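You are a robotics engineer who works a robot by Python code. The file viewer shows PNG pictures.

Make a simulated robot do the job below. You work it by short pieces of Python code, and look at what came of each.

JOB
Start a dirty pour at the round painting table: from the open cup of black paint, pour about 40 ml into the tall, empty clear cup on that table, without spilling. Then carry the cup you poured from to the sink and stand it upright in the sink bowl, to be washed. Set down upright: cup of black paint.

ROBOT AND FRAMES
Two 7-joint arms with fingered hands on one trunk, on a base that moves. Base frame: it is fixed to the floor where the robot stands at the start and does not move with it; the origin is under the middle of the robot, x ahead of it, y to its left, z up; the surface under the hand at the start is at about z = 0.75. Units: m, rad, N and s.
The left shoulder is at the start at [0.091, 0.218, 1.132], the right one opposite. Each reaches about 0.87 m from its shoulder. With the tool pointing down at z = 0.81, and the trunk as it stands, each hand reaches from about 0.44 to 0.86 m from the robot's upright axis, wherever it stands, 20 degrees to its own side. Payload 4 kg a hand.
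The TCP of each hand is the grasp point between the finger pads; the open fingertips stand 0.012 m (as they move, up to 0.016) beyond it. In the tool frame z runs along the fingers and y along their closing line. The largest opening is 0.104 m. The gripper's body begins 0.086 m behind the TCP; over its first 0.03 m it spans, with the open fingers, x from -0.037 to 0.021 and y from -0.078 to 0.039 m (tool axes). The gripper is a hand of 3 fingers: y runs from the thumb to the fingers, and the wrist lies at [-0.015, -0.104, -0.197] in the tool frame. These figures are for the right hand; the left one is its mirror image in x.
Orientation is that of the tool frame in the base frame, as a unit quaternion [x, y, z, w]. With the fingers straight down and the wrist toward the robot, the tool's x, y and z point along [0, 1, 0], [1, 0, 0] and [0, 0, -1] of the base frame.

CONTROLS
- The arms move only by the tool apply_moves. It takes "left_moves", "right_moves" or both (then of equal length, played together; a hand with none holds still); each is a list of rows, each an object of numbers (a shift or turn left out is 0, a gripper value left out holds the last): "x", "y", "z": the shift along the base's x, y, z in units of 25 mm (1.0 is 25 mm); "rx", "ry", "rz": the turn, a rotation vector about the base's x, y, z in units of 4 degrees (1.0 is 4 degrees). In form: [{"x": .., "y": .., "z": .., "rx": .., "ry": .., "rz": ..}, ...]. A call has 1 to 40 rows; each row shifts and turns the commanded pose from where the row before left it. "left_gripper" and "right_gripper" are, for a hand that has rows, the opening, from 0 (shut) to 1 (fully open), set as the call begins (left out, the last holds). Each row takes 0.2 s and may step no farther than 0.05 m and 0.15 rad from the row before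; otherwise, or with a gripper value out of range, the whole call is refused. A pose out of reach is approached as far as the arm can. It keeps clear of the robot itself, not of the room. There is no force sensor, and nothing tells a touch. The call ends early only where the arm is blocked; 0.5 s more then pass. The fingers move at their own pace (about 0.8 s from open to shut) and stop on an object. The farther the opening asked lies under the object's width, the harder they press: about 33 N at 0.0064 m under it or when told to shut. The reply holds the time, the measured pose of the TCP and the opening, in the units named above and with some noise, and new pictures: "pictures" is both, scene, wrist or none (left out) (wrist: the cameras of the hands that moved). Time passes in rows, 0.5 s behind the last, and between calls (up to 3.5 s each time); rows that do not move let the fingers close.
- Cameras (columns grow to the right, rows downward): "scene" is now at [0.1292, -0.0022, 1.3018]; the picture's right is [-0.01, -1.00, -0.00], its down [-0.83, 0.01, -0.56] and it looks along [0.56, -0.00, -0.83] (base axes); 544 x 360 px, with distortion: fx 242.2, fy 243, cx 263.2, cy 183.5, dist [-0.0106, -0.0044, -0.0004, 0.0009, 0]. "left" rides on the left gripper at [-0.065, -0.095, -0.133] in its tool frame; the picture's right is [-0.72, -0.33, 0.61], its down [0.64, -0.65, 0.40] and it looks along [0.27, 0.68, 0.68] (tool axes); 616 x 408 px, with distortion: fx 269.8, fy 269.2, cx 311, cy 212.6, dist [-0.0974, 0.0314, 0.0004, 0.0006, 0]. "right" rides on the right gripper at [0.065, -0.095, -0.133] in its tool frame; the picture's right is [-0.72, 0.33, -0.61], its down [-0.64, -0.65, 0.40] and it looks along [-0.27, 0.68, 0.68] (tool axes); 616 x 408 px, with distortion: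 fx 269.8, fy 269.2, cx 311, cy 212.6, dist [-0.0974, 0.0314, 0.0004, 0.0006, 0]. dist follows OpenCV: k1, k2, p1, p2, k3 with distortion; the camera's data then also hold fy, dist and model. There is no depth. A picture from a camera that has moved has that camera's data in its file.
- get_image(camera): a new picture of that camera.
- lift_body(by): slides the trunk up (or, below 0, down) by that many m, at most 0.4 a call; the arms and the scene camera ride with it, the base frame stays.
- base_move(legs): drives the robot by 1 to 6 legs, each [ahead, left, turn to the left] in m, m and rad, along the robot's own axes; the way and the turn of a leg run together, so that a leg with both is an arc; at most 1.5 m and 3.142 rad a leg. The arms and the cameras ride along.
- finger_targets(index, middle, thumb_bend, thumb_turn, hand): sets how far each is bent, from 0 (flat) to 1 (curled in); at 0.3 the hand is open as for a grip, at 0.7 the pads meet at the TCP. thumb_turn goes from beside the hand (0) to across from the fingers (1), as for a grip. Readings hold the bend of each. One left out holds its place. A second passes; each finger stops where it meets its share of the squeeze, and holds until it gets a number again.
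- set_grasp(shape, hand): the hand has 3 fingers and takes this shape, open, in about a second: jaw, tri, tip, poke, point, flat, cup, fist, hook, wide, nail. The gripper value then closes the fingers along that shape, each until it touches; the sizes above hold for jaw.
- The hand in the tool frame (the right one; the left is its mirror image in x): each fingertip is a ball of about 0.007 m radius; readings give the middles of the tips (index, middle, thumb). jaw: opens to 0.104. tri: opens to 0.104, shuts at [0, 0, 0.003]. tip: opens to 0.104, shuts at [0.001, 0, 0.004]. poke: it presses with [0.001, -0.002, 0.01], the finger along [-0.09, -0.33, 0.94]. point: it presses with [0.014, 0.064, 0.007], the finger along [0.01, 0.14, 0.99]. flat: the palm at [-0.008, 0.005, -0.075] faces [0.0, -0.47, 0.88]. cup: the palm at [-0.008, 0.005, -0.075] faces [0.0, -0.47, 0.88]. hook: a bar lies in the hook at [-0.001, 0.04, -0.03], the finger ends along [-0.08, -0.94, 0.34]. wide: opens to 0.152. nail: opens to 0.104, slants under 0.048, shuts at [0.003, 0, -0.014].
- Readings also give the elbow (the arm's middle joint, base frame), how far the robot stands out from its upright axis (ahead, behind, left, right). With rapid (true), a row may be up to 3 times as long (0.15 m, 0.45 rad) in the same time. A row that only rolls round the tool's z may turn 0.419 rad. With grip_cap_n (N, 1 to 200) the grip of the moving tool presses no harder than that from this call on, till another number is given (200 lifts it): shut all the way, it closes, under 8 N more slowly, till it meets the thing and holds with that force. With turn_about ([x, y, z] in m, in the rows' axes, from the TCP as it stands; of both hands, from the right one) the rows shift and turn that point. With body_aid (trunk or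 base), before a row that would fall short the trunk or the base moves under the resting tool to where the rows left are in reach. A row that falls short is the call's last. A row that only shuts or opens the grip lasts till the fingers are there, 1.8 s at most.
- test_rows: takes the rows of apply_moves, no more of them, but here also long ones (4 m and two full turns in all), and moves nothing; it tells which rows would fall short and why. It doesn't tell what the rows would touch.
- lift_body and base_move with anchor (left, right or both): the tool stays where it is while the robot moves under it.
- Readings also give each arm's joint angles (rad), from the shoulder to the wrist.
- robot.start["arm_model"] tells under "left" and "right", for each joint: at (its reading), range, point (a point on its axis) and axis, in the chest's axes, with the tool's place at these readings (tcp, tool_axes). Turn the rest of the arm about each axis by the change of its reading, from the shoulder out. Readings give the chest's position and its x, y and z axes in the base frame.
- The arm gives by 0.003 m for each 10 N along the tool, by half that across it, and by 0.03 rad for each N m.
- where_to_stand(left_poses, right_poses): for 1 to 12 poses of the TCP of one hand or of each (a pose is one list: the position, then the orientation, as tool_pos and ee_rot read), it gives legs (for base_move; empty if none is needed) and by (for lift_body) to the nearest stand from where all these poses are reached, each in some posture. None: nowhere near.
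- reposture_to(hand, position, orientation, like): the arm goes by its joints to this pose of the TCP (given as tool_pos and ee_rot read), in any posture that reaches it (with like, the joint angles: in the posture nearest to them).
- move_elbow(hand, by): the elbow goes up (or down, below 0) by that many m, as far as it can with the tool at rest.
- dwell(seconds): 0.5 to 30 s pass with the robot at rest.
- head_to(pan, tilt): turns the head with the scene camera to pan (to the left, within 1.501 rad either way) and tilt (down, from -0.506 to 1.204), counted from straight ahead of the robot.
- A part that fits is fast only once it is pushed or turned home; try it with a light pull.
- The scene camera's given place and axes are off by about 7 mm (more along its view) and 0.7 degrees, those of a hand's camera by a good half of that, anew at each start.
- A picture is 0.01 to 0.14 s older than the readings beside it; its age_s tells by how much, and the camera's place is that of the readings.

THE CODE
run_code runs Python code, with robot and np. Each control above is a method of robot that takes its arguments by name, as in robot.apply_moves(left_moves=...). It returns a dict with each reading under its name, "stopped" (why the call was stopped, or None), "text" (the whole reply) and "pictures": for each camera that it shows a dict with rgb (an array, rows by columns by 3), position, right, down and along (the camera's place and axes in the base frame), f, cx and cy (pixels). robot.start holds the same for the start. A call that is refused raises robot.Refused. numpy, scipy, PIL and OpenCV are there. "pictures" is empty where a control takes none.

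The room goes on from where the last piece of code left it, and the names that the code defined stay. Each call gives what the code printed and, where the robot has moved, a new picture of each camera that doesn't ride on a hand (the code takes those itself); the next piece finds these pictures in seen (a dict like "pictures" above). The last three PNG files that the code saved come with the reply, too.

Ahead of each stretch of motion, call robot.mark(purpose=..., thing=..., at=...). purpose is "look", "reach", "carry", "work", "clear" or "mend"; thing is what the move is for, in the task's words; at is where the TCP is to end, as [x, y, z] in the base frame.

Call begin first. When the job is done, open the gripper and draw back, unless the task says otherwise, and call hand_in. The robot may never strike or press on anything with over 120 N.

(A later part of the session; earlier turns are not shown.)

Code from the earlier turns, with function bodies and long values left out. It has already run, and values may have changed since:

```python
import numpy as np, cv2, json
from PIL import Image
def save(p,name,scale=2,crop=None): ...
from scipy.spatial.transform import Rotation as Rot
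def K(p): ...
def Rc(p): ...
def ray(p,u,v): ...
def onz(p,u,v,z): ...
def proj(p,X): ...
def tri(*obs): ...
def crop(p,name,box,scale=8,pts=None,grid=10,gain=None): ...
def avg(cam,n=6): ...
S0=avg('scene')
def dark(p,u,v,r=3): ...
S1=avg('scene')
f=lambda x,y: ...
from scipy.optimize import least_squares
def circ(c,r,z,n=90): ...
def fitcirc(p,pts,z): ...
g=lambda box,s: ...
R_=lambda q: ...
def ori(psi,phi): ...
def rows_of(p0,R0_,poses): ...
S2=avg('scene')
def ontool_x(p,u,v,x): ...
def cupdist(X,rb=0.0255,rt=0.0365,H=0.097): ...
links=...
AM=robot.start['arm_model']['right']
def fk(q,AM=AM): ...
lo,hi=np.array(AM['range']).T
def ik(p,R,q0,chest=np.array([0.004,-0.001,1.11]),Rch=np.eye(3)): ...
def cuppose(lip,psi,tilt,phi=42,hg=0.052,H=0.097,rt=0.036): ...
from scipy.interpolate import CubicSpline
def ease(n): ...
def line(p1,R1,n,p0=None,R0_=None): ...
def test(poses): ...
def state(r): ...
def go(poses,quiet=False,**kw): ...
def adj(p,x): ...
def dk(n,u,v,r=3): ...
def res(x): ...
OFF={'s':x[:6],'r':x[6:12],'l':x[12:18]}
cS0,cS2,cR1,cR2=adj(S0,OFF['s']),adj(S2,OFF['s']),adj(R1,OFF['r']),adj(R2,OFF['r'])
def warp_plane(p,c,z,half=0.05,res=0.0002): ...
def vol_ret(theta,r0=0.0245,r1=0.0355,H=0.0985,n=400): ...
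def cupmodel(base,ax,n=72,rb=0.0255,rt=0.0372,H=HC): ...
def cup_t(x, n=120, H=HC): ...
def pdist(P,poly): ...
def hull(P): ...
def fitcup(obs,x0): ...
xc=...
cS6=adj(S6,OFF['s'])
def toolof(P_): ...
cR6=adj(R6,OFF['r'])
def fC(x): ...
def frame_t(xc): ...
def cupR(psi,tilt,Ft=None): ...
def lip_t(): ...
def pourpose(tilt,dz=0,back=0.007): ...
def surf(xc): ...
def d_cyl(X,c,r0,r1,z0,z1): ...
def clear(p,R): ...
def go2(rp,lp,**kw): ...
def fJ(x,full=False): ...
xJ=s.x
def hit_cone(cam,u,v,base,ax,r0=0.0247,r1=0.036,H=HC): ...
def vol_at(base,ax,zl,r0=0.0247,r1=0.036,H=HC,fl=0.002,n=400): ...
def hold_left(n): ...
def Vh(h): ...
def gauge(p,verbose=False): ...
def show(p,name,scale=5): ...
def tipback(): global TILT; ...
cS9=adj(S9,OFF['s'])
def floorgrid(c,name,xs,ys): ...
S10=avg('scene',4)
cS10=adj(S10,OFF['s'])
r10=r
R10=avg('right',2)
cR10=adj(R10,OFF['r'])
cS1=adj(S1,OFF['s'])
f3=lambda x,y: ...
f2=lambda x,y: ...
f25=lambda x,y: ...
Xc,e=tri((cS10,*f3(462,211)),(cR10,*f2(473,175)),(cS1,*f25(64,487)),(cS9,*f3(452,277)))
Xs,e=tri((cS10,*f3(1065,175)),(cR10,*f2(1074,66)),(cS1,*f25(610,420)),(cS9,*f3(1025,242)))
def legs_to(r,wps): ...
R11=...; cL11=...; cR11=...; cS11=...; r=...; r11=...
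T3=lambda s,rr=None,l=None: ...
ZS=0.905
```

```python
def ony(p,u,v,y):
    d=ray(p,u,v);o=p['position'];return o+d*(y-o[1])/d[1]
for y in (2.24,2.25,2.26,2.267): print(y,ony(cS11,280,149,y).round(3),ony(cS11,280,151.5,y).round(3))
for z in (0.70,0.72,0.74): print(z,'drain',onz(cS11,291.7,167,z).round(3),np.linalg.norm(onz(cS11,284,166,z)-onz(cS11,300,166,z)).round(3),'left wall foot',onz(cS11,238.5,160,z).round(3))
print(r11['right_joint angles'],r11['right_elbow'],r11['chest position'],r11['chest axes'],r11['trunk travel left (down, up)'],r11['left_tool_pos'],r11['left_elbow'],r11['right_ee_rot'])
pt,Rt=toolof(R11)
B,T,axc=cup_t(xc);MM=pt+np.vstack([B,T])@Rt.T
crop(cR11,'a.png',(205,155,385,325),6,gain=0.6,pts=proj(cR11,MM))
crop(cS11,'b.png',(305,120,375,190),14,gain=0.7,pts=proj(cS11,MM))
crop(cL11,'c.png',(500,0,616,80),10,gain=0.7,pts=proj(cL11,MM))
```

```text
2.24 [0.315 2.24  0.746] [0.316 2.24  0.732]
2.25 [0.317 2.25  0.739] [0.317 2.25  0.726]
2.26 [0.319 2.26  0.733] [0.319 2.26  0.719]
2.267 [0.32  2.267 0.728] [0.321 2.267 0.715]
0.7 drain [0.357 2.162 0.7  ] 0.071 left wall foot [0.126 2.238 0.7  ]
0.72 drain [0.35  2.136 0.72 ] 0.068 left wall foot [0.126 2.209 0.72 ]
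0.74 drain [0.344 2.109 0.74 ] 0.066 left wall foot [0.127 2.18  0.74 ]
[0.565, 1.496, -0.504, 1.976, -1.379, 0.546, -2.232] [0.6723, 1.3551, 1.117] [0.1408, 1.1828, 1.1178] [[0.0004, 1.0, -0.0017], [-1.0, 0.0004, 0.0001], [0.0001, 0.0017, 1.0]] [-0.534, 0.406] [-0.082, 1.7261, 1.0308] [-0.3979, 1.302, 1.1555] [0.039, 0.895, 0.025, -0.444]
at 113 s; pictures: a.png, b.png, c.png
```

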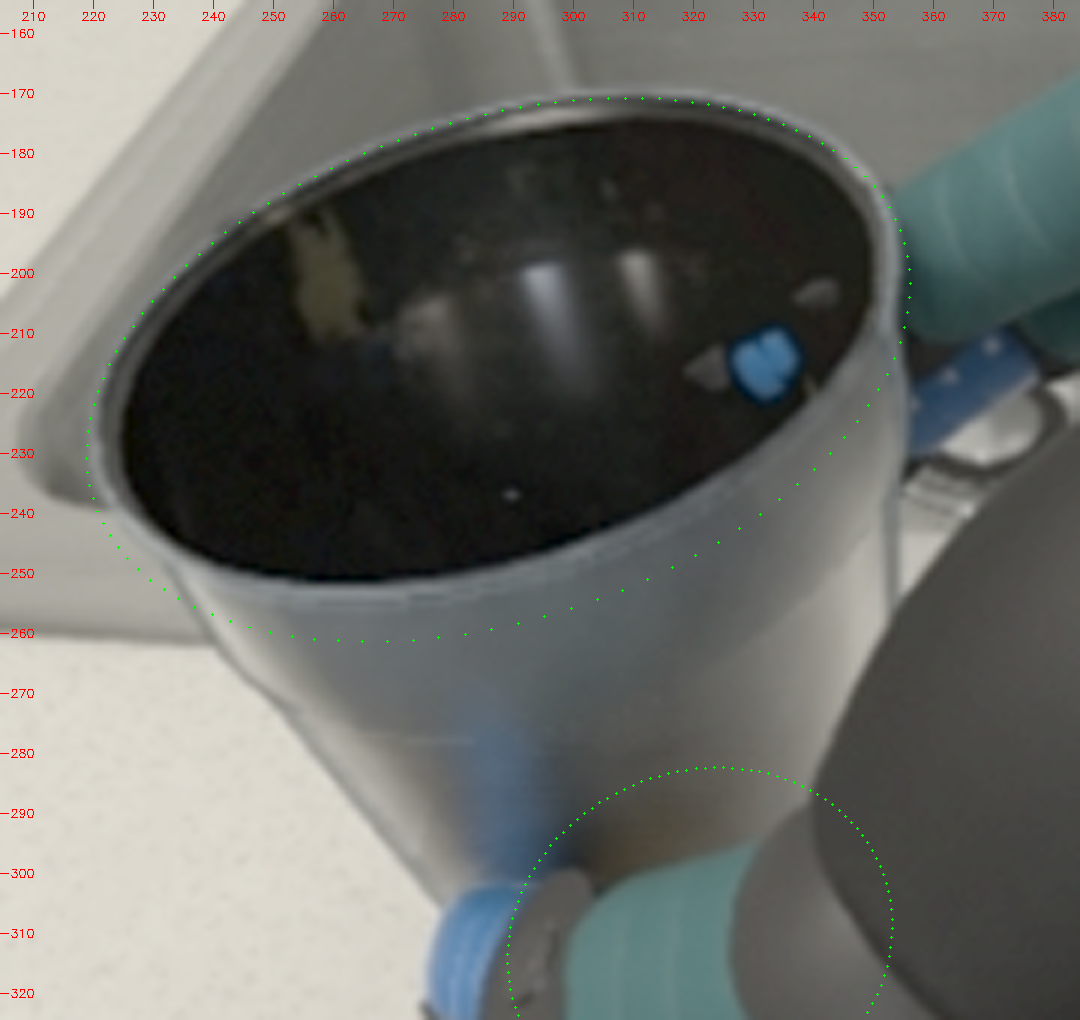

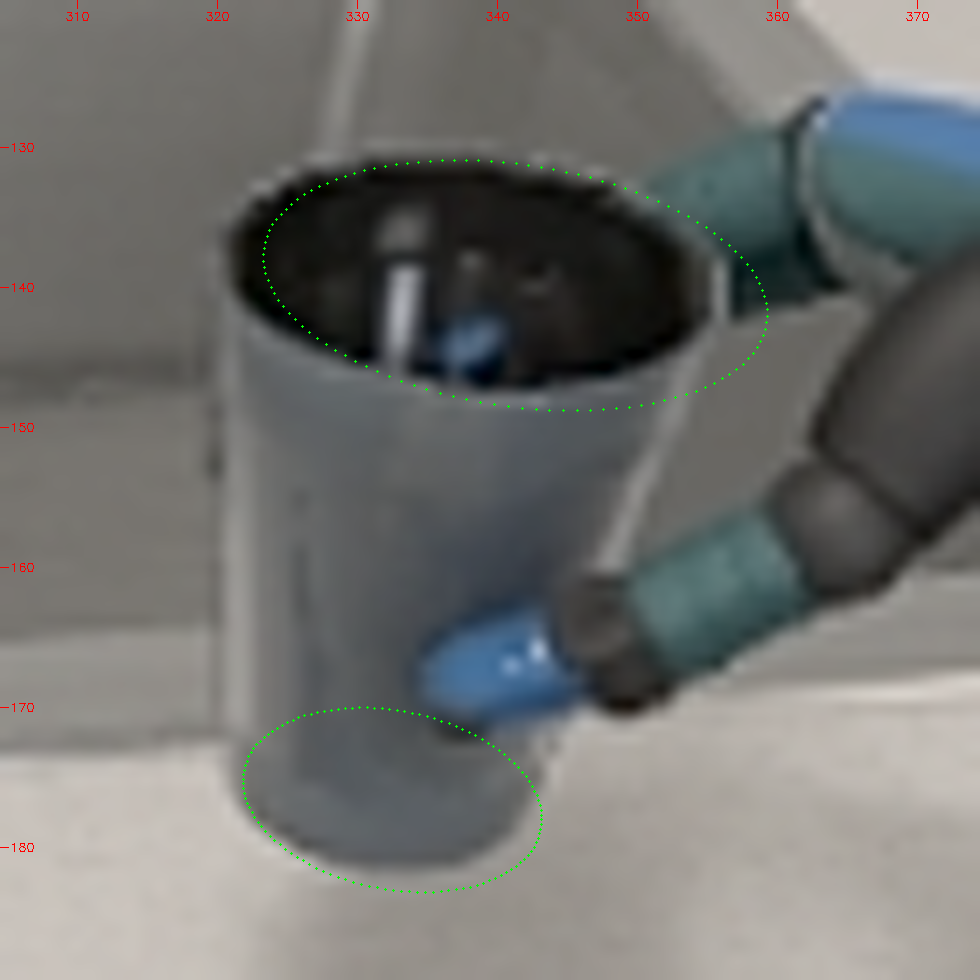

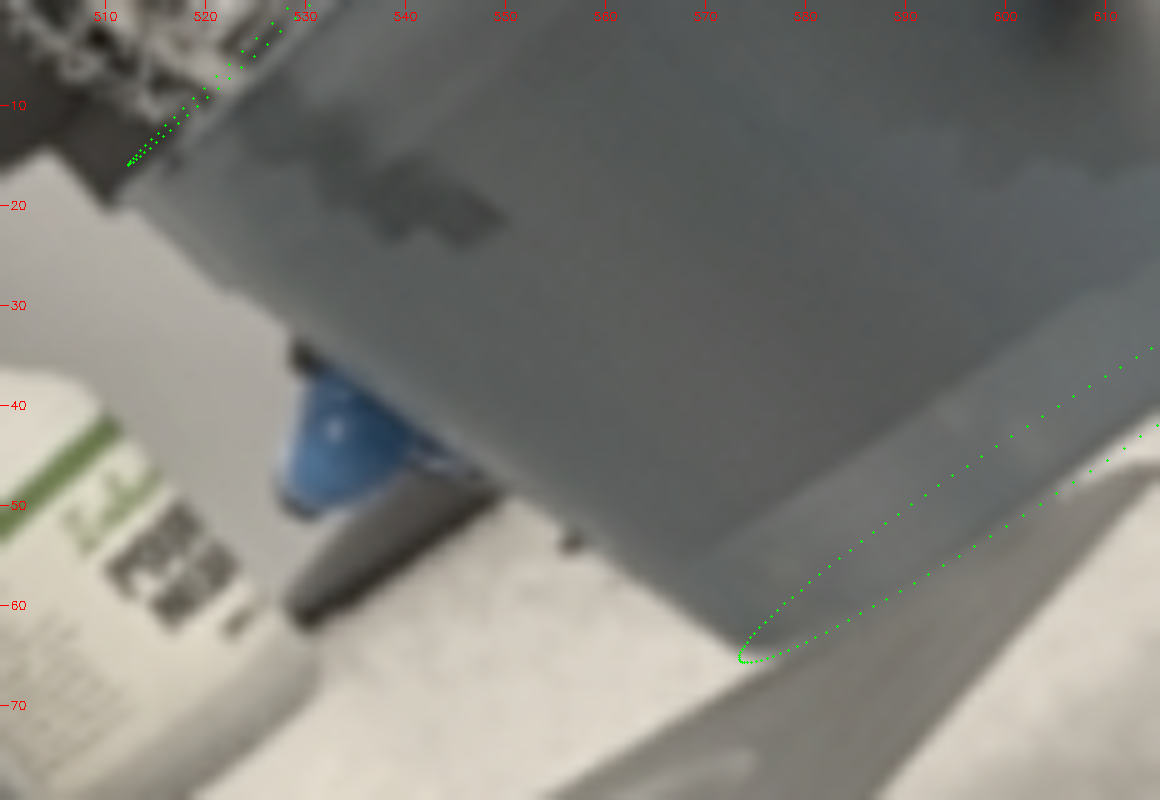

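```python
h=g((205,155),6)
rimq=[h(*q) for q in [(620,90),(740,100),(835,140),(890,210),(900,290),(860,375),(780,455),(660,530),(520,585),(380,605),(260,598),(160,552),(105,485),(95,420),(122,330),(200,245),(320,168),(470,110)]]
sideq=[h(*q) for q in [(300,735),(380,835),(435,900),(908,450),(903,590)]]
h=g((305,120),14)
rimSq=[h(*q) for q in [(222,250),(260,192),(340,160),(440,153),(560,170),(680,225),(728,290),(690,365),(590,395),(470,395),(340,362),(255,310)]]
sideSq=[h(*q) for q in [(225,480),(228,650),(238,790),(290,845),(390,868),(480,850),(535,790),(630,530),(665,450)]]
h=g((500,0),10)
sideLq=[h(*q) for q in [(280,322),(520,500),(640,582),(735,648),(790,645),(1060,478),(1140,418),(170,140),(300,22)]]
xq,e=fitcup([(cR11,pt,Rt,'rim',rimq,1.),(cR11,pt,Rt,'side',sideq,1.5),(cS11,pt,Rt,'rim',rimSq,.8),(cS11,pt,Rt,'side',sideSq,.8),(cL11,pt,Rt,'side',sideLq,1.5)],xc)
print(xq.round(4),np.degrees(xq[3:5]),e.round(1));print('axis world',Rt@cup_t(xq)[2],'base',pt+Rt@xq[:3])
xc_old=xc;xc=xq
ZB=0.722
def d_sink(X):
    # distance to the solid counter with the bowl cut out, and to the tap
    x,y,z=X.T;cx,cy,hx,hy,rc=0.343,2.084,0.226,0.183,0.05
    qx=np.abs(x-cx)-hx+rc;qy=np.abs(y-cy)-hy+rc
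    sd=np.hypot(np.maximum(qx,0),np.maximum(qy,0))+np.minimum(np.maximum(qx,qy),0)-rc
    dh=np.maximum(np.maximum(-sd,0),np.maximum(1.762-y,0));dz=np.maximum(z-0.909,0)
    d=np.hypot(dh,dz)
    tap=np.array([[0.349,2.118,zz] for zz in np.arange(1.115,1.2,0.02)]+[[0.349,2.213-0.095*np.cos(a),1.19+0.095*np.sin(a)] for a in np.linspace(0,np.pi,9)]+[[0.349,2.308,zz] for zz in np.arange(0.91,1.19,0.03)])
    return d,np.linalg.norm(X[:,None]-tap[None],axis=2).min(1)-0.015
def fkfull(q):
    R=np.eye(3);t=np.zeros(3);pts=[];axs=[]
    for i in range(7):
        p=np.array(AM['point'][i]);pts.append(R@p+t);axs.append(R@np.array(AM['axis'][i]))
        Ri=Rot.from_rotvec(np.array(AM['axis'][i])*(q[i]-AM['at'][i])).as_matrix();t=R@(p-Ri@p)+t;R=R@Ri
    return R@np.array(AM['tcp'])+t,R@np.array(AM['tool_axes']).T,np.array(pts),np.array(axs)
handp=np.vstack([np.c_[np.linspace(a,b,5),np.full(5,rad+0.002)] for a,b,rad in links.values()]+[[[0,0,-0.09,0.028],[-0.005,-0.04,-0.12,0.035],[-0.01,-0.07,-0.16,0.038],[0.065,-0.095,-0.133,0.028]]])
def armclear(q,ch,Rch):
    p,R,P,A=fkfull(q);out={}
    parts={'fore':np.c_[np.linspace(P[3],P[5],16),np.full(16,0.047)],'wrist':np.c_[P[5]+np.outer([-.03,0,.03],A[5]),np.full(3,0.043)],
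           'elbow':np.c_[P[3]+np.outer([-.04,0,.04],A[3]),np.full(3,0.055)],'hand':np.c_[p+handp[:,:3]@R.T,handp[:,3]],'cup':np.c_[p+surf(xc)[::5]@R.T,np.zeros(87)]}
    tp=9
    for k,v in parts.items():
        d,t=d_sink(ch+v[:,:3]@Rch.T);out[k]=round(float((d-v[:,3]).min()),3);tp=min(tp,(t-v[:,3]).min())
    out['tap']=round(float(tp),3);return out,(ch+Rch@P[3]).round(3),(ch+Rch@P[5]).round(3)
def placepose(xy,psi,dz=0):
    R=cupR(psi,0);return np.r_[xy,ZB+dz]-R@xc[:3],R
Rz=lambda a:Rot.from_euler('z',a).as_matrix()
q11=np.array(r11['right_joint angles']);Rch=Rz(1.571)
for bx,by,lift,xy,psi in [(0.15,1.41,0,(0.23,2.14),175),(0.15,1.41,0.06,(0.23,2.13),175),(0.15,1.41,0.12,(0.23,2.10),175),(0.15,1.41,0.06,(0.21,2.09),190),(0.15,1.41,0.06,(0.25,2.18),155),(0.25,1.41,0.06,(0.23,2.13),175)]:
    ch=np.array([bx,by,1.118+lift]);p0=np.array([bx+0.22,by+0.576,1.022+lift]);R0w=Rt
    pe,Re=placepose(xy,psi);q=q11.copy()
    for p,R in line(pe,Re,12,p0,R0w): q,e=ik(p,R,q,ch,Rch)
    print((bx,by,lift,xy,psi),round(e,3),q.round(2),*armclear(q,ch,Rch))
    for up in (0.05,0.1):
        z0=fkfull(q)[2][3][2]
        def f(qq):
            a,b,P,_=fkfull(qq);return np.r_[(a-Rch.T@(pe-ch))*100,Rot.from_matrix(b@(Rch.T@Re).T).as_rotvec()*20,(P[3][2]-z0-up)*20]
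        s=least_squares(f,q,bounds=(lo+.009,hi-.009));print('     up',up,np.abs(s.fun).max().round(3),s.x.round(2),*armclear(s.x,ch,Rch))
```

```text
[-0.0411  0.0046  0.0343 -0.0667  0.0137  0.0007] [-3.82102752  0.78444028] [ 0.4 -0.1 -0.4 -0.3 -0.9 -0.5  0.2  0.4 -0.2 -0.1 -0.6  0.   0.1 -0.  -0.7 -0.   0.4  0.2 -0.  -0.2  0.  -1.3 -0.9 -2.3 -1.5 -0.7 -0.1  0.3  1.   1.8  0.7
  0.2 -0.2 -0.7 -1.4 -1.6 -1.  -0.1  0.3  1.2  1.8  1.1  2.3  2.2  0.5  1.1  1.8  2.1  0.8  0.9  1.1  0.5  0.8 -0.8  0.   0.1  0. ]
axis world [-0.01899974  0.00509472  0.99980651] base [0.35730267 1.76293078 0.96904054]
(0.15, 1.41, 0, (0.23, 2.14), 175) 0.0 [ 0.76  0.61 -0.79  1.09 -1.53  0.41 -2.72] {'fore': -0.047, 'wrist': 0.062, 'elbow': -0.0, 'hand': 0.079, 'cup': 0.077, 'tap': 0.16} [0.507 1.722 0.947] [0.391 2.014 0.878]
     up 0.05 0.0 [ 0.94  0.72 -1.2   1.1  -0.99  0.21 -2.93] {'fore': -0.029, 'wrist': 0.067, 'elbow': 0.006, 'hand': 0.079, 'cup': 0.077, 'tap': 0.16} [0.522 1.746 0.997] [0.391 2.014 0.878]
     up 0.1 0.59 [ 1.02  0.75 -1.35  1.12 -0.82  0.14 -2.99] {'fore': -0.018, 'wrist': 0.067, 'elbow': 0.021, 'hand': 0.08, 'cup': 0.076, 'tap': 0.16} [0.524 1.754 1.017] [0.388 2.013 0.883]
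(0.15, 1.41, 0.06, (0.23, 2.13), 175) 0.083 [ 0.65  0.43 -0.57  0.94 -1.57  0.48 -2.99] {'fore': -0.044, 'wrist': 0.057, 'elbow': 0.023, 'hand': 0.09, 'cup': 0.076, 'tap': 0.169} [0.469 1.704 0.964] [0.39  2.003 0.879]
     up 0.05 0.327 [ 0.76  0.57 -0.92  0.97 -1.24  0.3  -2.99] {'fore': -0.033, 'wrist': 0.057, 'elbow': 0.026, 'hand': 0.09, 'cup': 0.076, 'tap': 0.17} [0.495 1.722 0.997] [0.388 2.002 0.882]
     up 0.1 0.887 [ 0.84  0.63 -1.12  1.01 -1.07  0.21 -2.99] {'fore': -0.023, 'wrist': 0.055, 'elbow': 0.035, 'hand': 0.091, 'cup': 0.074, 'tap': 0.17} [0.504 1.733 1.019] [0.385 2.001 0.887]
(0.15, 1.41, 0.12, (0.23, 2.1), 175) 0.723 [ 0.57  0.43 -0.65  0.96 -1.57  0.37 -2.99] {'fore': -0.037, 'wrist': 0.023, 'elbow': 0.066, 'hand': 0.061, 'cup': 0.073, 'tap': 0.196} [0.471 1.682 1.005] [0.382 1.968 0.89 ]
     up 0.05 0.778 [ 0.63  0.5  -0.85  0.97 -1.38  0.27 -2.99] {'fore': -0.032, 'wrist': 0.024, 'elbow': 0.068, 'hand': 0.061, 'cup': 0.073, 'tap': 0.194} [0.486 1.695 1.023] [0.381 1.968 0.892]
     up 0.1 1.275 [ 0.7   0.56 -1.03  0.99 -1.22  0.18 -2.99] {'fore': -0.026, 'wrist': 0.024, 'elbow': 0.073, 'hand': 0.062, 'cup': 0.072, 'tap': 0.192} [0.496 1.707 1.041] [0.379 1.968 0.895]
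(0.15, 1.41, 0.06, (0.21, 2.09), 190) 1.448 [ 0.64  0.49 -0.62  1.07 -1.57  0.62 -2.99] {'fore': -0.036, 'wrist': 0.046, 'elbow': 0.029, 'hand': 0.066, 'cup': 0.052, 'tap': 0.177} [0.486 1.698 0.967] [0.383 1.995 0.897]
     up 0.05 1.419 [ 0.69  0.55 -0.76  1.08 -1.45  0.55 -2.99] {'fore': -0.03, 'wrist': 0.047, 'elbow': 0.028, 'hand': 0.067, 'cup': 0.052, 'tap': 0.175} [0.497 1.707 0.982] [0.382 1.996 0.899]
     up 0.1 1.457 [ 0.74  0.6  -0.9   1.09 -1.33  0.47 -2.99] {'fore': -0.023, 'wrist': 0.047, 'elbow': 0.031, 'hand': 0.067, 'cup': 0.051, 'tap': 0.174} [0.507 1.716 0.999] [0.381 1.995 0.901]
(0.15, 1.41, 0.06, (0.25, 2.18), 155) 0.0 [ 0.72  0.44 -0.75  0.92 -2.46  0.23 -1.82] {'fore': -0.038, 'wrist': 0.05, 'elbow': 0.017, 'hand': 0.045, 'cup': 0.052, 'tap': 0.137} [0.462 1.719 0.977] [0.358 2.007 0.878]
     up 0.05 0.278 [ 0.86  0.54 -1.11  0.92 -2.85  0.15 -1.08] {'fore': -0.023, 'wrist': 0.047, 'elbow': 0.026, 'hand': 0.044, 'cup': 0.052, 'tap': 0.136} [0.479 1.741 1.013] [0.359 2.008 0.88 ]
     up 0.1 1.024 [ 0.91  0.56 -1.21  0.91 -2.85  0.14 -0.99] {'fore': -0.015, 'wrist': 0.051, 'elbow': 0.033, 'hand': 0.043, 'cup': 0.05, 'tap': 0.134} [0.48  1.749 1.026] [0.361 2.012 0.884]
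(0.25, 1.41, 0.06, (0.23, 2.13), 175) 0.0 [ 0.8   0.37 -0.92  0.9  -1.61  0.25 -2.68] {'fore': -0.035, 'wrist': 0.051, 'elbow': 0.011, 'hand': 0.089, 'cup': 0.077, 'tap': 0.169} [0.533 1.737 0.986] [0.391 2.004 0.878]
     up 0.05 0.163 [ 0.97  0.46 -1.33  0.91 -0.91  0.06 -2.99] {'fore': -0.017, 'wrist': 0.058, 'elbow': 0.032, 'hand': 0.09, 'cup': 0.077, 'tap': 0.169} [0.544 1.763 1.028] [0.39  2.004 0.88 ]
     up 0.1 0.849 [ 1.03  0.48 -1.45  0.94 -0.8   0.   -2.99] {'fore': -0.01, 'wrist': 0.056, 'elbow': 0.046, 'hand': 0.091, 'cup': 0.076, 'tap': 0.169} [0.545 1.772 1.043] [0.387 2.002 0.885]
at 113 s; pictures: none, as the robot has not moved
```

```python
crop(S0,'a.png',(270,285,335,340),14,gain=0.6)
crop(S2,'b.png',(262,325,320,360),14,gain=0.6)
for c,(u,v),o in ((cS0,(309,299.8),(0.0016,-0.001)),(cS2,(292,343.5),(0.0016,-0.001)),(cS6,(290,343.5),(-0.246,0.002))):
    d=ray(c,u,v);P=onz(c,u,v,0.1);print('tangent at z=.1',P-[*o,0],'=> centre x',P[0]-o[0]-0.1*np.hypot(d[0],d[2])/abs(d[2]))
from scipy.optimize import minimize
def clr(q,ch,Rch):
    p,R,P,A=fkfull(q)
    v=np.vstack([np.c_[np.linspace(P[3],P[5],24),np.full(24,0.047)],np.c_[P[5]+np.outer([-.03,0,.03],A[5]),np.full(3,0.043)],np.c_[p+handp[-4:,:3]@R.T,handp[-4:,3]]])
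    d,t=d_sink(ch+v[:,:3]@Rch.T);return np.minimum(d,t)-v[:,3]
def solve(hd,by,q0,mg=0.2):
    Rch=Rz(np.radians(hd))
    def un(x): return x[:7],np.array([x[7],by,1.118+x[8]])
    def eq(x):
        q,ch=un(x);p,R,_,_=fkfull(q);a=Rch@R@cup_t(xc,4)[2];b=ch+Rch@(p+R@xc[:3]);return [a[0],a[1],(b[2]-ZB)*5]
    def ine(x):
        q,ch=un(x);p,R,_,_=fkfull(q);b=ch+Rch@(p+R@xc[:3])
        return np.r_[(clr(q,ch,Rch)-x[9])*5,5*np.array([b[0]-0.19,0.5-b[0],b[1]-1.98,2.19-b[1],np.hypot(b[0]-.35,b[1]-2.13)-0.095])]
    bd=[(a+mg,b-mg) for a,b in zip(lo,hi)]+[(-0.2,0.9),(-0.15,0.35),(-0.1,0.1)];bd[3]=(0.6,2.3)
    s=minimize(lambda x:-x[9]*5+0.002*((x[:7]-q11)**2).sum(),np.r_[q0,0.2 if hd<120 else 0.4,0.02,0],bounds=bd,constraints=[dict(type='eq',fun=eq),dict(type='ineq',fun=ine)],method='SLSQP',options=dict(maxiter=150))
    q,ch=un(s.x);p,R,_,_=fkfull(q);z=Rch@R[:,2]
    print(hd,by,s.success,'clear',s.x[9].round(3),'q',q.round(2),'bx,lift',s.x[7:9].round(3),'cup',(ch+Rch@(p+R@xc[:3])).round(3),'psi',np.degrees(np.arctan2(z[1],z[0])).round()%360,*armclear(q,ch,Rch)[1:])
    return s.x
for hd,by in ((90,1.45),(135,1.37),(160,1.42),(180,1.48)):
    for q0 in ([0.94,0.72,-1.2,1.1,-0.99,0.21,-2.8],[1.3,0.5,-1.8,1.1,-2.5,-0.3,-0.6],[1.3,0.5,-1.8,1.1,-1,-0.3,-2.2],[0.3,1.3,-1,1.3,-1,-0.5,-2]):
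        solve(hd,by,np.array(q0))
```

```text
tangent at z=.1 [ 0.29598153 -0.20833519  0.1       ] => centre x 0.19500319949125905
tangent at z=.1 [ 0.29372607 -0.21852115  0.1       ] => centre x 0.19286748581901303
tangent at z=.1 [ 0.29744732 -0.21391915  0.1       ] => centre x 0.196563510973213
90 1.45 True clear 0.056 q [ 1.53  0.46 -2.37  0.95 -1.77 -0.5  -1.23] bx,lift [ 0.231 -0.025] cup [0.232 2.183 0.722] psi 184.0 [0.486 1.856 1.091] [0.411 2.085 0.878]
90 1.45 True clear 0.056 q [ 1.53  0.46 -2.37  0.95 -1.77 -0.5  -1.23] bx,lift [ 0.245 -0.025] cup [0.245 2.183 0.722] psi 184.0 [0.499 1.856 1.091] [0.425 2.085 0.878]
90 1.45 True clear 0.056 q [ 1.53  0.46 -2.37  0.95 -1.77 -0.5  -1.23] bx,lift [ 0.243 -0.025] cup [0.244 2.183 0.722] psi 184.0 [0.498 1.856 1.091] [0.423 2.085 0.878]
90 1.45 True clear -0.047 q [ 0.02  1.66 -0.6   1.82 -1.4  -0.1  -2.21] bx,lift [-0.067 -0.077] cup [0.363 1.998 0.722] psi 145.0 [0.477 1.544 1.056] [0.442 1.81  0.878]
135 1.37 True clear 0.092 q [ 1.21  1.15 -2.37  1.02 -2.   -0.87 -1.28] bx,lift [0.346 0.017] cup [0.211 2.112 0.722] psi 211.0 [0.471 1.905 1.122] [0.416 2.108 0.878]
135 1.37 True clear 0.093 q [ 1.21  1.15 -2.37  1.01 -2.24 -1.05 -1.27] bx,lift [0.331 0.015] cup [0.205 2.054 0.722] psi 228.0 [0.456 1.905 1.12 ] [0.402 2.11  0.878]
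135 1.37 True clear 0.092 q [ 1.21  1.15 -2.37  1.02 -2.   -0.87 -1.28] bx,lift [0.326 0.016] cup [0.191 2.112 0.722] psi 211.0 [0.45  1.905 1.122] [0.395 2.108 0.878]
135 1.37 True clear 0.093 q [ 1.21  1.15 -2.37  1.01 -2.25 -1.06 -1.27] bx,lift [0.348 0.015] cup [0.223 2.053 0.722] psi 229.0 [0.473 1.905 1.12 ] [0.419 2.11  0.878]
160 1.42 True clear 0.1 q [ 0.11  1.68 -1.14  1.57 -1.52 -0.55 -1.9 ] bx,lift [0.425 0.019] cup [0.19  2.119 0.722] psi 199.0 [0.525 1.963 1.148] [0.389 2.072 0.878]
160 1.42 True clear 0.1 q [ 0.11  1.64 -1.14  1.54 -1.53 -0.54 -1.91] bx,lift [0.426 0.031] cup [0.19  2.119 0.722] psi 199.0 [0.525 1.963 1.148] [0.389 2.072 0.878]
160 1.42 True clear 0.1 q [ 0.11  1.68 -1.14  1.57 -1.52 -0.55 -1.9 ] bx,lift [0.425 0.019] cup [0.19  2.119 0.722] psi 199.0 [0.525 1.963 1.148] [0.389 2.072 0.878]
160 1.42 True clear 0.1 q [ 0.11  1.68 -1.14  1.57 -1.52 -0.55 -1.9 ] bx,lift [0.425 0.019] cup [0.19  2.119 0.722] psi 199.0 [0.525 1.963 1.148] [0.389 2.072 0.878]
180 1.48 False clear -0.0 q [-0.18  1.75  0.23  1.27 -2.66 -1.81 -2.8 ] bx,lift [ 0.632 -0.15 ] cup [0.19  1.909 1.154] psi 232.0 [0.546 2.019 1.029] [0.252 2.143 1.067]
180 1.48 True clear 0.058 q [-0.25  1.09 -2.37  0.6  -2.66 -1.57 -2.8 ] bx,lift [0.21  0.106] cup [0.495 1.98  0.722] psi 329.0 [0.227 1.974 1.071] [0.402 2.162 0.878]
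180 1.48 True clear 0.1 q [-0.12  1.49 -0.97  1.46 -1.08 -0.64 -2.22] bx,lift [0.597 0.093] cup [0.19  2.12  0.722] psi 198.0 [0.533 2.021 1.161] [0.388 2.07  0.878]
180 1.48 True clear 0.1 q [-0.12  1.49 -0.97  1.46 -1.08 -0.64 -2.22] bx,lift [0.597 0.093] cup [0.19  2.12  0.722] psi 198.0 [0.533 2.021 1.161] [0.388 2.07  0.878]
at 113 s; pictures: a.png, b.png
```

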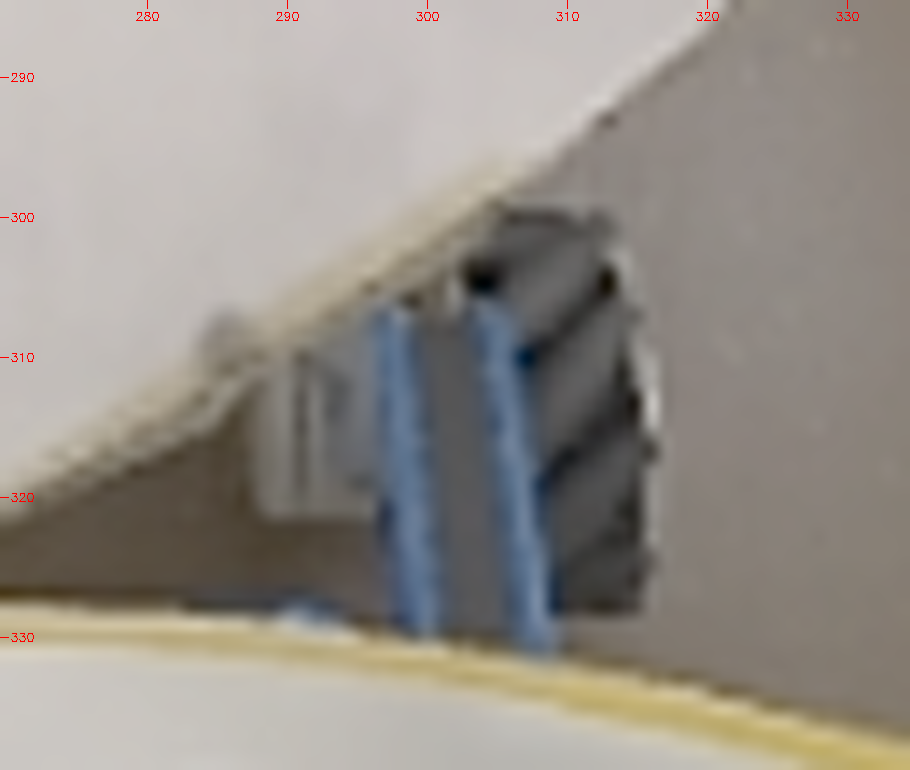

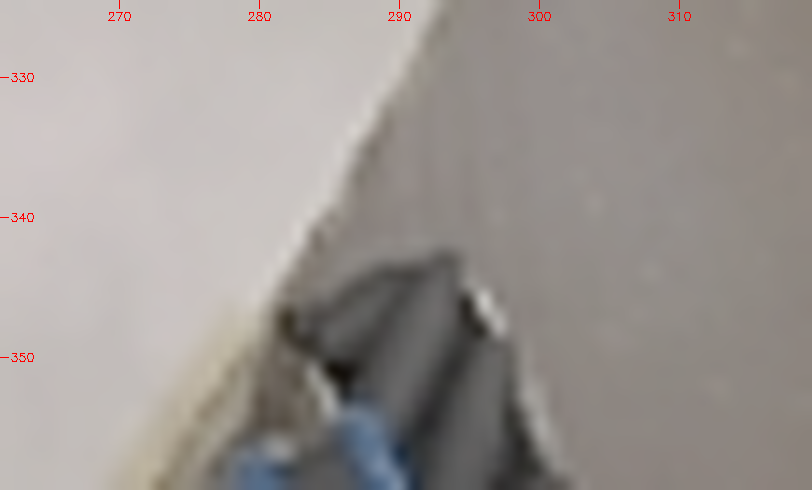

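```python
def downpath(p0,R0w,xy,psi,dz,n):
    pe,Re=placepose(xy,psi,dz);w=Rot.from_matrix(Re@R0w.T).as_rotvec();out=[]
    c1=np.r_[p0[:2]+(pe[:2]-p0[:2])*0.7,p0[2]];c2=np.r_[pe[:2],pe[2]+(p0[2]-pe[2])*0.55]
    for s in ease(n):
        out.append(((1-s)**3*p0+3*(1-s)**2*s*c1+3*(1-s)*s*s*c2+s**3*pe,Rot.from_rotvec(w*(1-(1-s)**2)).as_matrix()@R0w))
    return out
rel_p=Rz(-1.572)@(np.array(r11['right_tool_pos'])-[0.1402,1.1832,0]);rel_R=Rz(-1.572)@R_(r11['right_ee_rot'])
for hd,bx,by,lift,xy,psi in [(135,0.38,1.37,0.03,(0.21,2.10),205),(145,0.44,1.385,0.05,(0.21,2.10),205),(155,0.50,1.41,0.05,(0.21,2.10),205),(155,0.50,1.41,0.12,(0.21,2.10),205),(155,0.50,1.41,0.12,(0.21,2.13),195),(165,0.53,1.44,0.12,(0.21,2.12),200)]:
    Rch=Rz(np.radians(hd));ch=np.array([bx,by,1.118+lift]);p0=Rch@rel_p+[bx,by,lift];R0w=Rch@rel_R;q=q11.copy();mins={}
    for p,R in [(p0,R0w)]+downpath(p0,R0w,xy,psi,0,14):
        q,e=ik(p,R,q,ch,Rch);c,el,wr=armclear(q,ch,Rch)
        for k in c: mins[k]=min(mins.get(k,9),c[k])
    print((hd,bx,by,lift,xy,psi),'start',p0.round(2),round(e,3),q.round(2),mins,el,wr)
    pe,Re=placepose(xy,psi);z0=fkfull(q)[2][3][2]
    for up in (-0.05,0.05,0.1):
        def f(qq):
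            a,b,P,_=fkfull(qq);return np.r_[(a-Rch.T@(pe-ch))*100,Rot.from_matrix(b@(Rch.T@Re).T).as_rotvec()*20,(P[3][2]-z0-up)*20]
        s=least_squares(f,q,bounds=(lo+.009,hi-.009));print('     up',up,np.abs(s.fun).max().round(3),s.x.round(2),armclear(s.x,ch,Rch)[0]['fore'])
```

```text
(135, 0.38, 1.37, 0.03, (0.21, 2.1), 205) start [0.13 1.93 1.05] 0.712 [ 0.21  0.76 -0.02  1.23 -1.57  0.72 -2.99] {'fore': -0.044, 'wrist': 0.098, 'elbow': -0.055, 'hand': 0.056, 'cup': 0.05, 'tap': 0.024} [0.577 1.794 0.929] [0.407 2.063 0.888]
     up -0.05 0.81 [ 0.21  0.65  0.13  1.24 -1.72  0.82 -2.99] -0.047
     up 0.05 0.742 [ 0.22  0.88 -0.19  1.24 -1.4   0.6  -2.99] -0.026
     up 0.1 1.018 [ 0.25  0.98 -0.36  1.26 -1.27  0.5  -2.99] -0.008
(145, 0.44, 1.385, 0.05, (0.21, 2.1), 205) start [0.1  1.9  1.07] 0.382 [ 0.06  0.74  0.09  1.27 -1.57  0.64 -2.99] {'fore': -0.036, 'wrist': 0.098, 'elbow': -0.052, 'hand': 0.054, 'cup': 0.046, 'tap': 0.013} [0.599 1.813 0.938] [0.409 2.067 0.884]
     up -0.05 0.522 [ 0.08  0.61  0.27  1.28 -1.76  0.77 -2.99] -0.047
     up 0.05 0.496 [ 0.06  0.9  -0.11  1.28 -1.37  0.49 -2.99] -0.014
     up 0.1 0.859 [ 0.08  1.01 -0.27  1.3  -1.23  0.38 -2.99] 0.005
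(155, 0.5, 1.41, 0.05, (0.21, 2.1), 205) start [0.07 1.85 1.07] 0.0 [-0.12  0.96 -0.07  1.36 -1.26  0.33 -2.99] {'fore': -0.011, 'wrist': 0.097, 'elbow': -0.013, 'hand': 0.052, 'cup': 0.041, 'tap': 0.01} [0.646 1.878 0.983] [0.412 2.072 0.878]
     up -0.05 0.0 [-0.1   0.73  0.21  1.36 -1.62  0.57 -2.92] -0.041
     up 0.05 0.457 [-0.1   1.08 -0.21  1.39 -1.12  0.22 -2.99] 0.006
     up 0.1 1.038 [-0.08  1.16 -0.32  1.41 -1.03  0.15 -2.99] 0.018
(155, 0.5, 1.41, 0.12, (0.21, 2.1), 205) start [0.07 1.85 1.14] 1.076 [-0.06  0.7   0.09  1.22 -1.57  0.45 -2.99] {'fore': 0.005, 'wrist': 0.099, 'elbow': 0.006, 'hand': 0.057, 'cup': 0.054, 'tap': 0.008} [0.611 1.837 0.996] [0.404 2.06  0.894]
     up -0.05 1.08 [-0.05  0.62  0.21  1.23 -1.7   0.54 -2.99] -0.007
     up 0.05 1.149 [-0.06  0.8  -0.05  1.22 -1.43  0.35 -2.99] 0.019
     up 0.1 1.305 [-0.05  0.9  -0.18  1.24 -1.31  0.26 -2.99] 0.031
(155, 0.5, 1.41, 0.12, (0.21, 2.13), 195) start [0.07 1.85 1.14] 0.0 [ 0.26  1.19 -0.99  1.14 -1.72 -0.31 -1.95] {'fore': 0.064, 'wrist': 0.096, 'elbow': 0.116, 'hand': 0.061, 'cup': 0.053, 'tap': 0.011} [0.583 1.931 1.108] [0.404 2.067 0.878]
     up -0.05 0.0 [ 0.05  1.   -0.46  1.13 -2.85 -0.12 -1.18] 0.039
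     up 0.05 0.0 [ 0.72  1.23 -1.85  1.15 -1.29 -0.63 -1.9 ] 0.095
     up 0.1 0.602 [ 1.06  1.07 -2.56  1.15 -0.97 -0.89 -1.73] 0.096
(165, 0.53, 1.44, 0.12, (0.21, 2.12), 200) start [0.03 1.8  1.14] 0.0 [ 0.92  1.24 -2.43  1.26 -1.04 -0.97 -1.8 ] {'fore': 0.11, 'wrist': 0.102, 'elbow': 0.231, 'hand': 0.056, 'cup': 0.049, 'tap': -0.004} [0.434 1.982 1.185] [0.409 2.074 0.878]
     up -0.05 0.0 [ 0.05  1.31 -0.96  1.27 -1.57 -0.45 -2.01] 0.071
     up 0.05 0.916 [ 0.95  1.24 -2.46  1.28 -1.02 -0.96 -1.81] 0.111
     up 0.1 1.835 [ 0.96  1.25 -2.48  1.3  -1.01 -0.96 -1.81] 0.111
at 113 s; pictures: none, as the robot has not moved
```

```python
from scipy.interpolate import PchipInterpolator
def sinkpath(p0,R0w,xy,psi,dz,n,mid=((0.20,1.985,0.955),(0.215,2.06,0.85))):
    b0=p0+R0w@xc[:3];W=np.array([b0,*mid,[*xy,ZB+dz]]);u=np.r_[0,np.cumsum(np.linalg.norm(np.diff(W,axis=0),axis=1))];u/=u[-1]
    cs=CubicSpline(u,W,bc_type='natural');Re=cupR(psi,0);w=Rot.from_matrix(Re@R0w.T).as_rotvec();out=[]
    for s in ease(n):
        k=min(1,s/0.75);R=Rot.from_rotvec(w*(k*k*(3-2*k)*0.5+0.5*(1-(1-k)**2))).as_matrix()@R0w;out.append((cs(s)-R@xc[:3],R))
    return out
def swivel(q,up,verbose=False):
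    p,R,P,_=fkfull(q);z0=P[3][2]
    for u in np.linspace(0,up,9)[1:]:
        def f(qq):
            a,b,P,_=fkfull(qq);return np.r_[(a-p)*100,Rot.from_matrix(b@R.T).as_rotvec()*20,(P[3][2]-z0-u)*20,(qq-q)*0.01]
        s=least_squares(f,q,bounds=(lo+.009,hi-.009));q=s.x
        if verbose: print('   ',round(u,3),np.abs(s.fun[:7]).max().round(3),q.round(2))
    return q
swivel(q11,0.2,True)
for hd,bx,by,lift,up,xy,psi in [(150,0.47,1.39,0.0,0.18,(0.21,2.11),195),(150,0.47,1.39,0.08,0.12,(0.21,2.11),195),(150,0.47,1.39,0.08,0.18,(0.21,2.11),195),(140,0.42,1.375,0.04,0.18,(0.21,2.11),195),(140,0.42,1.375,0.0,0.18,(0.21,2.11),200),(130,0.36,1.37,0.0,0.18,(0.21,2.12),195)]:
    Rch=Rz(np.radians(hd));ch=np.array([bx,by,1.118+lift]);p0=Rch@rel_p+[bx,by,lift];R0w=Rch@rel_R;q=swivel(q11,up);mins={};Q=[]
    for p,R in [(p0,R0w)]+sinkpath(p0,R0w,xy,psi,0,18):
        q,e=ik(p,R,q,ch,Rch);c,el,wr=armclear(q,ch,Rch);Q.append(q)
        for k in c: mins[k]=min(mins.get(k,9),c[k])
    print((hd,bx,by,lift,up,xy,psi),'start',p0.round(2),round(e,3),mins,el,wr);print(np.array(Q)[::6].round(2))
```

```text
0.025 0.0 [ 0.68  1.57 -0.67  1.98 -1.29  0.47 -2.27]
    0.05 0.0 [ 0.86  1.62 -0.9   1.99 -1.19  0.39 -2.33]
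    0.075 0.0 [ 1.12  1.67 -1.21  2.   -1.05  0.31 -2.44]
    0.1 0.0 [ 1.45  1.68 -1.6   2.   -0.85  0.24 -2.62]
    0.125 0.0 [ 1.79  1.66 -1.99  2.   -0.49  0.19 -2.94]
    0.15 0.346 [ 1.88  1.65 -2.1   2.   -0.43  0.18 -2.99]
    0.175 0.738 [ 1.94  1.64 -2.16  2.   -0.42  0.17 -2.99]
    0.2 1.133 [ 1.99  1.63 -2.22  2.   -0.41  0.16 -2.99]
(150, 0.47, 1.39, 0.0, 0.18, (0.21, 2.11), 195) start [0.08 1.87 1.02] 0.0 {'fore': 0.012, 'wrist': 0.061, 'elbow': 0.027, 'hand': 0.069, 'cup': 0.058, 'tap': 0.063} [0.648 1.898 1.026] [0.404 2.047 0.878]
[[ 1.79  1.65 -2.    1.98 -0.44  0.19 -2.99]
 [ 1.92  2.   -2.15  2.11 -1.13  0.2  -2.34]
 [-0.2   1.58 -0.24  1.84 -2.85  0.2  -0.74]
 [ 0.03  1.31 -0.49  1.51 -2.85  0.05 -0.95]]
(150, 0.47, 1.39, 0.08, 0.12, (0.21, 2.11), 195) start [0.08 1.87 1.1 ] 0.0 {'fore': 0.08, 'wrist': 0.062, 'elbow': 0.19, 'hand': 0.069, 'cup': 0.058, 'tap': 0.085} [0.503 1.942 1.166] [0.404 2.047 0.878]
[[ 1.7   1.66 -1.9   1.98 -0.56  0.2  -2.88]
 [ 1.67  1.91 -2.07  2.11 -0.66  0.01 -2.85]
 [ 1.27  1.59 -2.21  1.75 -1.04 -0.56 -2.24]
 [ 1.01  1.26 -2.17  1.29 -1.21 -0.69 -1.91]]
(150, 0.47, 1.39, 0.08, 0.18, (0.21, 2.11), 195) start [0.08 1.87 1.1 ] 0.0 {'fore': 0.08, 'wrist': 0.062, 'elbow': 0.194, 'hand': 0.069, 'cup': 0.058, 'tap': 0.085} [0.495 1.942 1.168] [0.404 2.047 0.878]
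[[ 1.79  1.65 -2.    1.98 -0.44  0.19 -2.99]
 [ 1.74  1.91 -2.15  2.11 -0.53  0.01 -2.99]
 [ 1.33  1.58 -2.28  1.75 -1.05 -0.58 -2.22]
 [ 1.04  1.25 -2.24  1.29 -1.19 -0.71 -1.89]]
(140, 0.42, 1.375, 0.04, 0.18, (0.21, 2.11), 195) start [0.12 1.91 1.06] 0.0 {'fore': 0.008, 'wrist': 0.083, 'elbow': 0.015, 'hand': 0.069, 'cup': 0.058, 'tap': 0.08} [0.623 1.854 1.013] [0.404 2.047 0.878]
[[ 1.79  1.65 -2.    1.98 -0.44  0.19 -2.99]
 [ 1.37  1.84 -1.71  2.04 -0.5   0.1  -2.99]
 [ 0.46  1.51 -0.99  1.68 -0.71 -0.11 -2.91]
 [ 0.24  1.1  -0.58  1.31 -1.01  0.15 -2.99]]
(140, 0.42, 1.375, 0.0, 0.18, (0.21, 2.11), 200) start [0.12 1.91 1.02] 0.0 {'fore': -0.005, 'wrist': 0.098, 'elbow': -0.012, 'hand': 0.066, 'cup': 0.058, 'tap': 0.068} [0.631 1.859 0.988] [0.409 2.064 0.878]
[[ 1.79  1.65 -2.    1.98 -0.44  0.19 -2.99]
 [ 1.74  1.87 -2.02  2.   -0.49  0.21 -2.99]
 [ 0.39  1.54 -0.83  1.67 -0.65  0.06 -2.99]
 [ 0.23  1.15 -0.49  1.34 -1.03  0.28 -2.99]]
(130, 0.36, 1.37, 0.0, 0.18, (0.21, 2.12), 195) start [0.16 1.95 1.02] 0.0 {'fore': -0.005, 'wrist': 0.087, 'elbow': -0.01, 'hand': 0.069, 'cup': 0.058, 'tap': 0.078} [0.609 1.836 0.99 ] [0.404 2.057 0.878]
[[ 1.79  1.65 -2.    1.98 -0.44  0.19 -2.99]
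 [ 1.39  1.78 -1.67  1.97 -0.49  0.18 -2.99]
 [ 0.68  1.43 -1.1   1.6  -0.67  0.05 -2.99]
 [ 0.43  1.1  -0.69  1.28 -1.    0.27 -2.99]]
at 113 s; pictures: none, as the robot has not moved
```

```python
def ik_el(p,R,ch,Rch,q0,elz):
    def f(qq):
        a,b,P,_=fkfull(qq);return np.r_[(a-Rch.T@(p-ch))*100,Rot.from_matrix(b@(Rch.T@R).T).as_rotvec()*20,(P[3][2]+ch[2]-elz)*10,(qq-q0)*0.002]
    s=least_squares(f,q0,bounds=(lo+.009,hi-.009));return s.x,np.abs(s.fun[:7]).max()
def descent(b0,xy,psi0,psi,dz,n):
    b0=np.array(b0);b3=np.r_[xy,ZB+dz];c1=b0+[0.005,0.05,-0.07];c2=np.r_[xy,ZB+0.12];out=[]
    for s in ease(n):
        b=(1-s)**3*b0+3*(1-s)**2*s*c1+3*(1-s)*s*s*c2+s**3*b3;R=cupR(psi0+(psi-psi0)*s,0);out.append((b-R@xc[:3],R))
    return out
for hd,bx,by,lift,psi0,psi,xy,elz in [(140,0.40,1.375,0,215,205,(0.21,2.10),1.30),(150,0.44,1.39,0,215,205,(0.21,2.10),1.30),(150,0.44,1.39,0.08,215,200,(0.21,2.11),1.33),(150,0.44,1.39,0.08,215,205,(0.21,2.10),1.28),(135,0.36,1.37,0.0,210,205,(0.21,2.11),1.32)]:
    Rch=Rz(np.radians(hd));ch=np.array([bx,by,1.118+lift]);b0=(0.20,1.99,0.975);R=cupR(psi0,0);p=np.array(b0)-R@xc[:3]
    qa,e=ik_el(p,R,ch,Rch,np.array([1.0,1.8,-1.6,2.0,-1.4,-0.4,-2.0]),elz)
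    J=[fkfull(q11+(qa-q11)*s) for s in np.linspace(0,1,11)]
    tl=max(np.degrees(np.arccos((j[1]@cup_t(xc,4)[2])[2])) for j in J);zm=min((ch+Rch@(j[0]+j[1]@xc[:3]))[2] for j in J)
    print((hd,bx,by,lift,psi0,psi,xy,elz),'qa',qa.round(2),round(e,3),'joint move: tilt',tl.round(1),'zmin',zm.round(3),'tap',min(armclear(q11+(qa-q11)*s,ch,Rch)[0]['tap'] for s in np.linspace(0,1,11)))
    q=qa;mins={};Q=[]
    for p,R in descent(b0,xy,psi0,psi,0,12):
        q,e=ik(p,R,q,ch,Rch);c,el,wr=armclear(q,ch,Rch);Q.append(q)
        for k in c: mins[k]=min(mins.get(k,9),c[k])
    print('    ',round(e,3),mins,el,wr,Q[5].round(2),q.round(2))
    print('    ',[(ez,(s:=ik_el(p,R,ch,Rch,q,ez))[0][4:].round(1).tolist(),round(s[1],2),armclear(s[0],ch,Rch)[0]['fore']) for ez in (1.09,1.06,1.03)])
```

```text
(140, 0.4, 1.375, 0, 215, 205, (0.21, 2.1), 1.3) qa [ 2.31  1.95 -2.56  1.94 -0.54  0.33 -2.99] 0.767 joint move: tilt 10.2 zmin 0.963 tap 0.053
     0.0 {'fore': -0.047, 'wrist': 0.097, 'elbow': -0.055, 'hand': 0.059, 'cup': 0.056, 'tap': 0.044} [0.605 1.818 0.923] [0.412 2.072 0.878] [ 0.17  1.55 -0.43  1.65 -0.73  0.37 -2.99] [ 0.11  0.9  -0.03  1.31 -1.4   0.64 -2.99]
     [(1.09, [-1.2, 0.4, -3.0], np.float64(1.18), -0.013), (1.06, [-1.2, 0.5, -3.0], np.float64(0.94), -0.018), (1.03, [-1.2, 0.5, -3.0], np.float64(0.71), -0.022)]
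code44:15: RuntimeWarning: invalid value encountered in arccos
  tl=max(np.degrees(np.arccos((j[1]@cup_t(xc,4)[2])[2])) for j in J);zm=min((ch+Rch@(j[0]+j[1]@xc[:3]))[2] for j in J)
(150, 0.44, 1.39, 0, 215, 205, (0.21, 2.1), 1.3) qa [ 0.35  2.23 -0.84  2.04 -2.39 -0.32 -0.89] 0.0 joint move: tilt 6.3 zmin 0.964 tap 0.049
     0.0 {'fore': 0.045, 'wrist': 0.103, 'elbow': 0.087, 'hand': 0.059, 'cup': 0.056, 'tap': 0.031} [0.606 1.916 1.082] [0.412 2.072 0.878] [ 0.31  1.9  -0.93  1.78 -2.39 -0.29 -1.07] [ 0.21  1.5  -0.9   1.45 -2.36 -0.29 -1.31]
     [(1.09, [-2.2, -0.3, -1.4], np.float64(0.0), 0.05), (1.06, [-2.8, -0.2, -1.0], np.float64(0.0), 0.033), (1.03, [-2.9, -0.2, -0.9], np.float64(0.25), 0.03)]
(150, 0.44, 1.39, 0.08, 215, 200, (0.21, 2.11), 1.33) qa [ 0.27  2.05 -0.87  2.01 -2.1  -0.28 -1.33] 0.0 joint move: tilt 3.0 zmin 0.975 tap 0.045
     0.0 {'fore': 0.06, 'wrist': 0.093, 'elbow': 0.108, 'hand': 0.061, 'cup': 0.056, 'tap': 0.033} [0.583 1.91  1.1  ] [0.409 2.064 0.878] [ 0.25  1.71 -0.94  1.68 -2.13 -0.27 -1.44] [ 0.25  1.3  -0.98  1.25 -2.17 -0.32 -1.56]
     [(1.09, [-2.3, -0.3, -1.4], np.float64(0.0), 0.054), (1.06, [-2.9, -0.2, -1.1], np.float64(0.06), 0.043), (1.03, [-2.9, -0.2, -1.1], np.float64(0.35), 0.042)]
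(150, 0.44, 1.39, 0.08, 215, 205, (0.21, 2.1), 1.28) qa [ 1.79  2.05 -2.32  2.01 -2.85 -0.18 -0.76] 0.116 joint move: tilt 12.3 zmin 0.975 tap 0.05
     0.0 {'fore': 0.096, 'wrist': 0.099, 'elbow': 0.199, 'hand': 0.059, 'cup': 0.056, 'tap': 0.031} [0.467 1.942 1.167] [0.412 2.072 0.878] [ 1.54  1.65 -2.5   1.66 -1.78 -0.57 -1.64] [ 1.05  1.24 -2.37  1.21 -1.47 -0.84 -1.66]
     [(1.09, [-2.6, -0.3, -1.2], np.float64(0.0), 0.054), (1.06, [-2.9, -0.3, -1.1], np.float64(0.15), 0.047), (1.03, [-2.9, -0.3, -1.1], np.float64(0.45), 0.046)]
(135, 0.36, 1.37, 0.0, 210, 205, (0.21, 2.11), 1.32) qa [ 2.3   1.91 -2.56  1.97 -0.51  0.27 -2.99] 0.889 joint move: tilt 8.7 zmin 0.963 tap 0.065
     0.512 {'fore': -0.047, 'wrist': 0.098, 'elbow': -0.055, 'hand': 0.061, 'cup': 0.055, 'tap': 0.051} [0.565 1.796 0.904] [0.409 2.076 0.885] [ 0.29  1.52 -0.53  1.63 -0.75  0.4  -2.99] [ 0.19  0.78  0.07  1.26 -1.57  0.81 -2.99]
     [(1.09, [-1.3, 0.6, -3.0], np.float64(1.41), -0.027), (1.06, [-1.3, 0.6, -3.0], np.float64(1.17), -0.032), (1.03, [-1.4, 0.7, -3.0], np.float64(0.94), -0.037)]
at 113 s; pictures: none, as the robot has not moved
```

```python
robot.mark(purpose="carry",thing="cup of black paint",at=[0.05,1.87,1.10])
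r=robot.lift_body(by=0.08);print(r['stopped'],r['chest position'])
x,y,th=r['robot x, y, heading'];d=Rz(-th)[:2,:2]@(np.array([0.44,1.39])-[x,y]);dth=np.radians(150)-th
v=Rz(-dth/2)[:2,:2]@d*(dth/2)/np.sin(dth/2);print(v,dth)
r=robot.base_move(legs=[[float(v[0]),float(v[1]),float(dth)]]);r12=r
print(r['text'])
S12=avg('scene',6);cS12=adj(S12,OFF['s']);R12=avg('right',4);cR12=adj(R12,OFF['r'])
save(S12,'a.png',3);save(R12,'b.png',2)
```

```text
None [0.141, 1.1838, 1.1978]
[ 0.03028748 -0.38023707] 1.0459938779914943
t: 118.5
left_tool_pos: [-0.1293, 1.4755, 1.11]
left_ee_rot: [-0.24, 0.893, 0.367, -0.098]
left_finger_gap: 0.1039
left_shape: jaw
left_bend: [0.3, 0.3, 0.3, 0.97]
left_fingertips: [[-0.0065, 0.0582, 0.0026], [0.0109, 0.059, 0.0037], [0.0002, -0.0585, 0.0019]]
left_joint angles: [0.241, 1.682, -0.356, 2.313, -0.086, -0.26, 1.702]
left_elbow: [0.0776, 0.9834, 1.2328]
right_tool_pos: [0.0651, 1.8749, 1.1007]
right_ee_rot: [-0.412, 0.795, -0.2, -0.397]
right_finger_gap: 0.0636
right_shape: jaw
right_bend: [0.38, 0.49, 0.5, 1.0]
right_fingertips: [[0.0045, 0.0439, 0.0059], [-0.0104, 0.0345, 0.0034], [-0.0017, -0.0329, 0.0029]]
right_joint angles: [0.564, 1.494, -0.501, 1.974, -1.381, 0.548, -2.234]
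right_elbow: [0.5683, 1.9402, 1.1962]
trunk travel left (down, up): [-0.614, 0.326]
robot x, y, heading: [0.456, 1.3956, 2.613]
stands out: [0.64, 0.347, 0.614, 0.6]
chest position: [0.4495, 1.395, 1.1974]
chest axes: [[-0.8639, 0.5037, -0.0019], [-0.5037, -0.8639, 0.0004], [-0.0015, 0.0013, 1.0]]
head pan, tilt: [-0.098, 0.7]
at 118 s; pictures: scene, a.png, b.png
```

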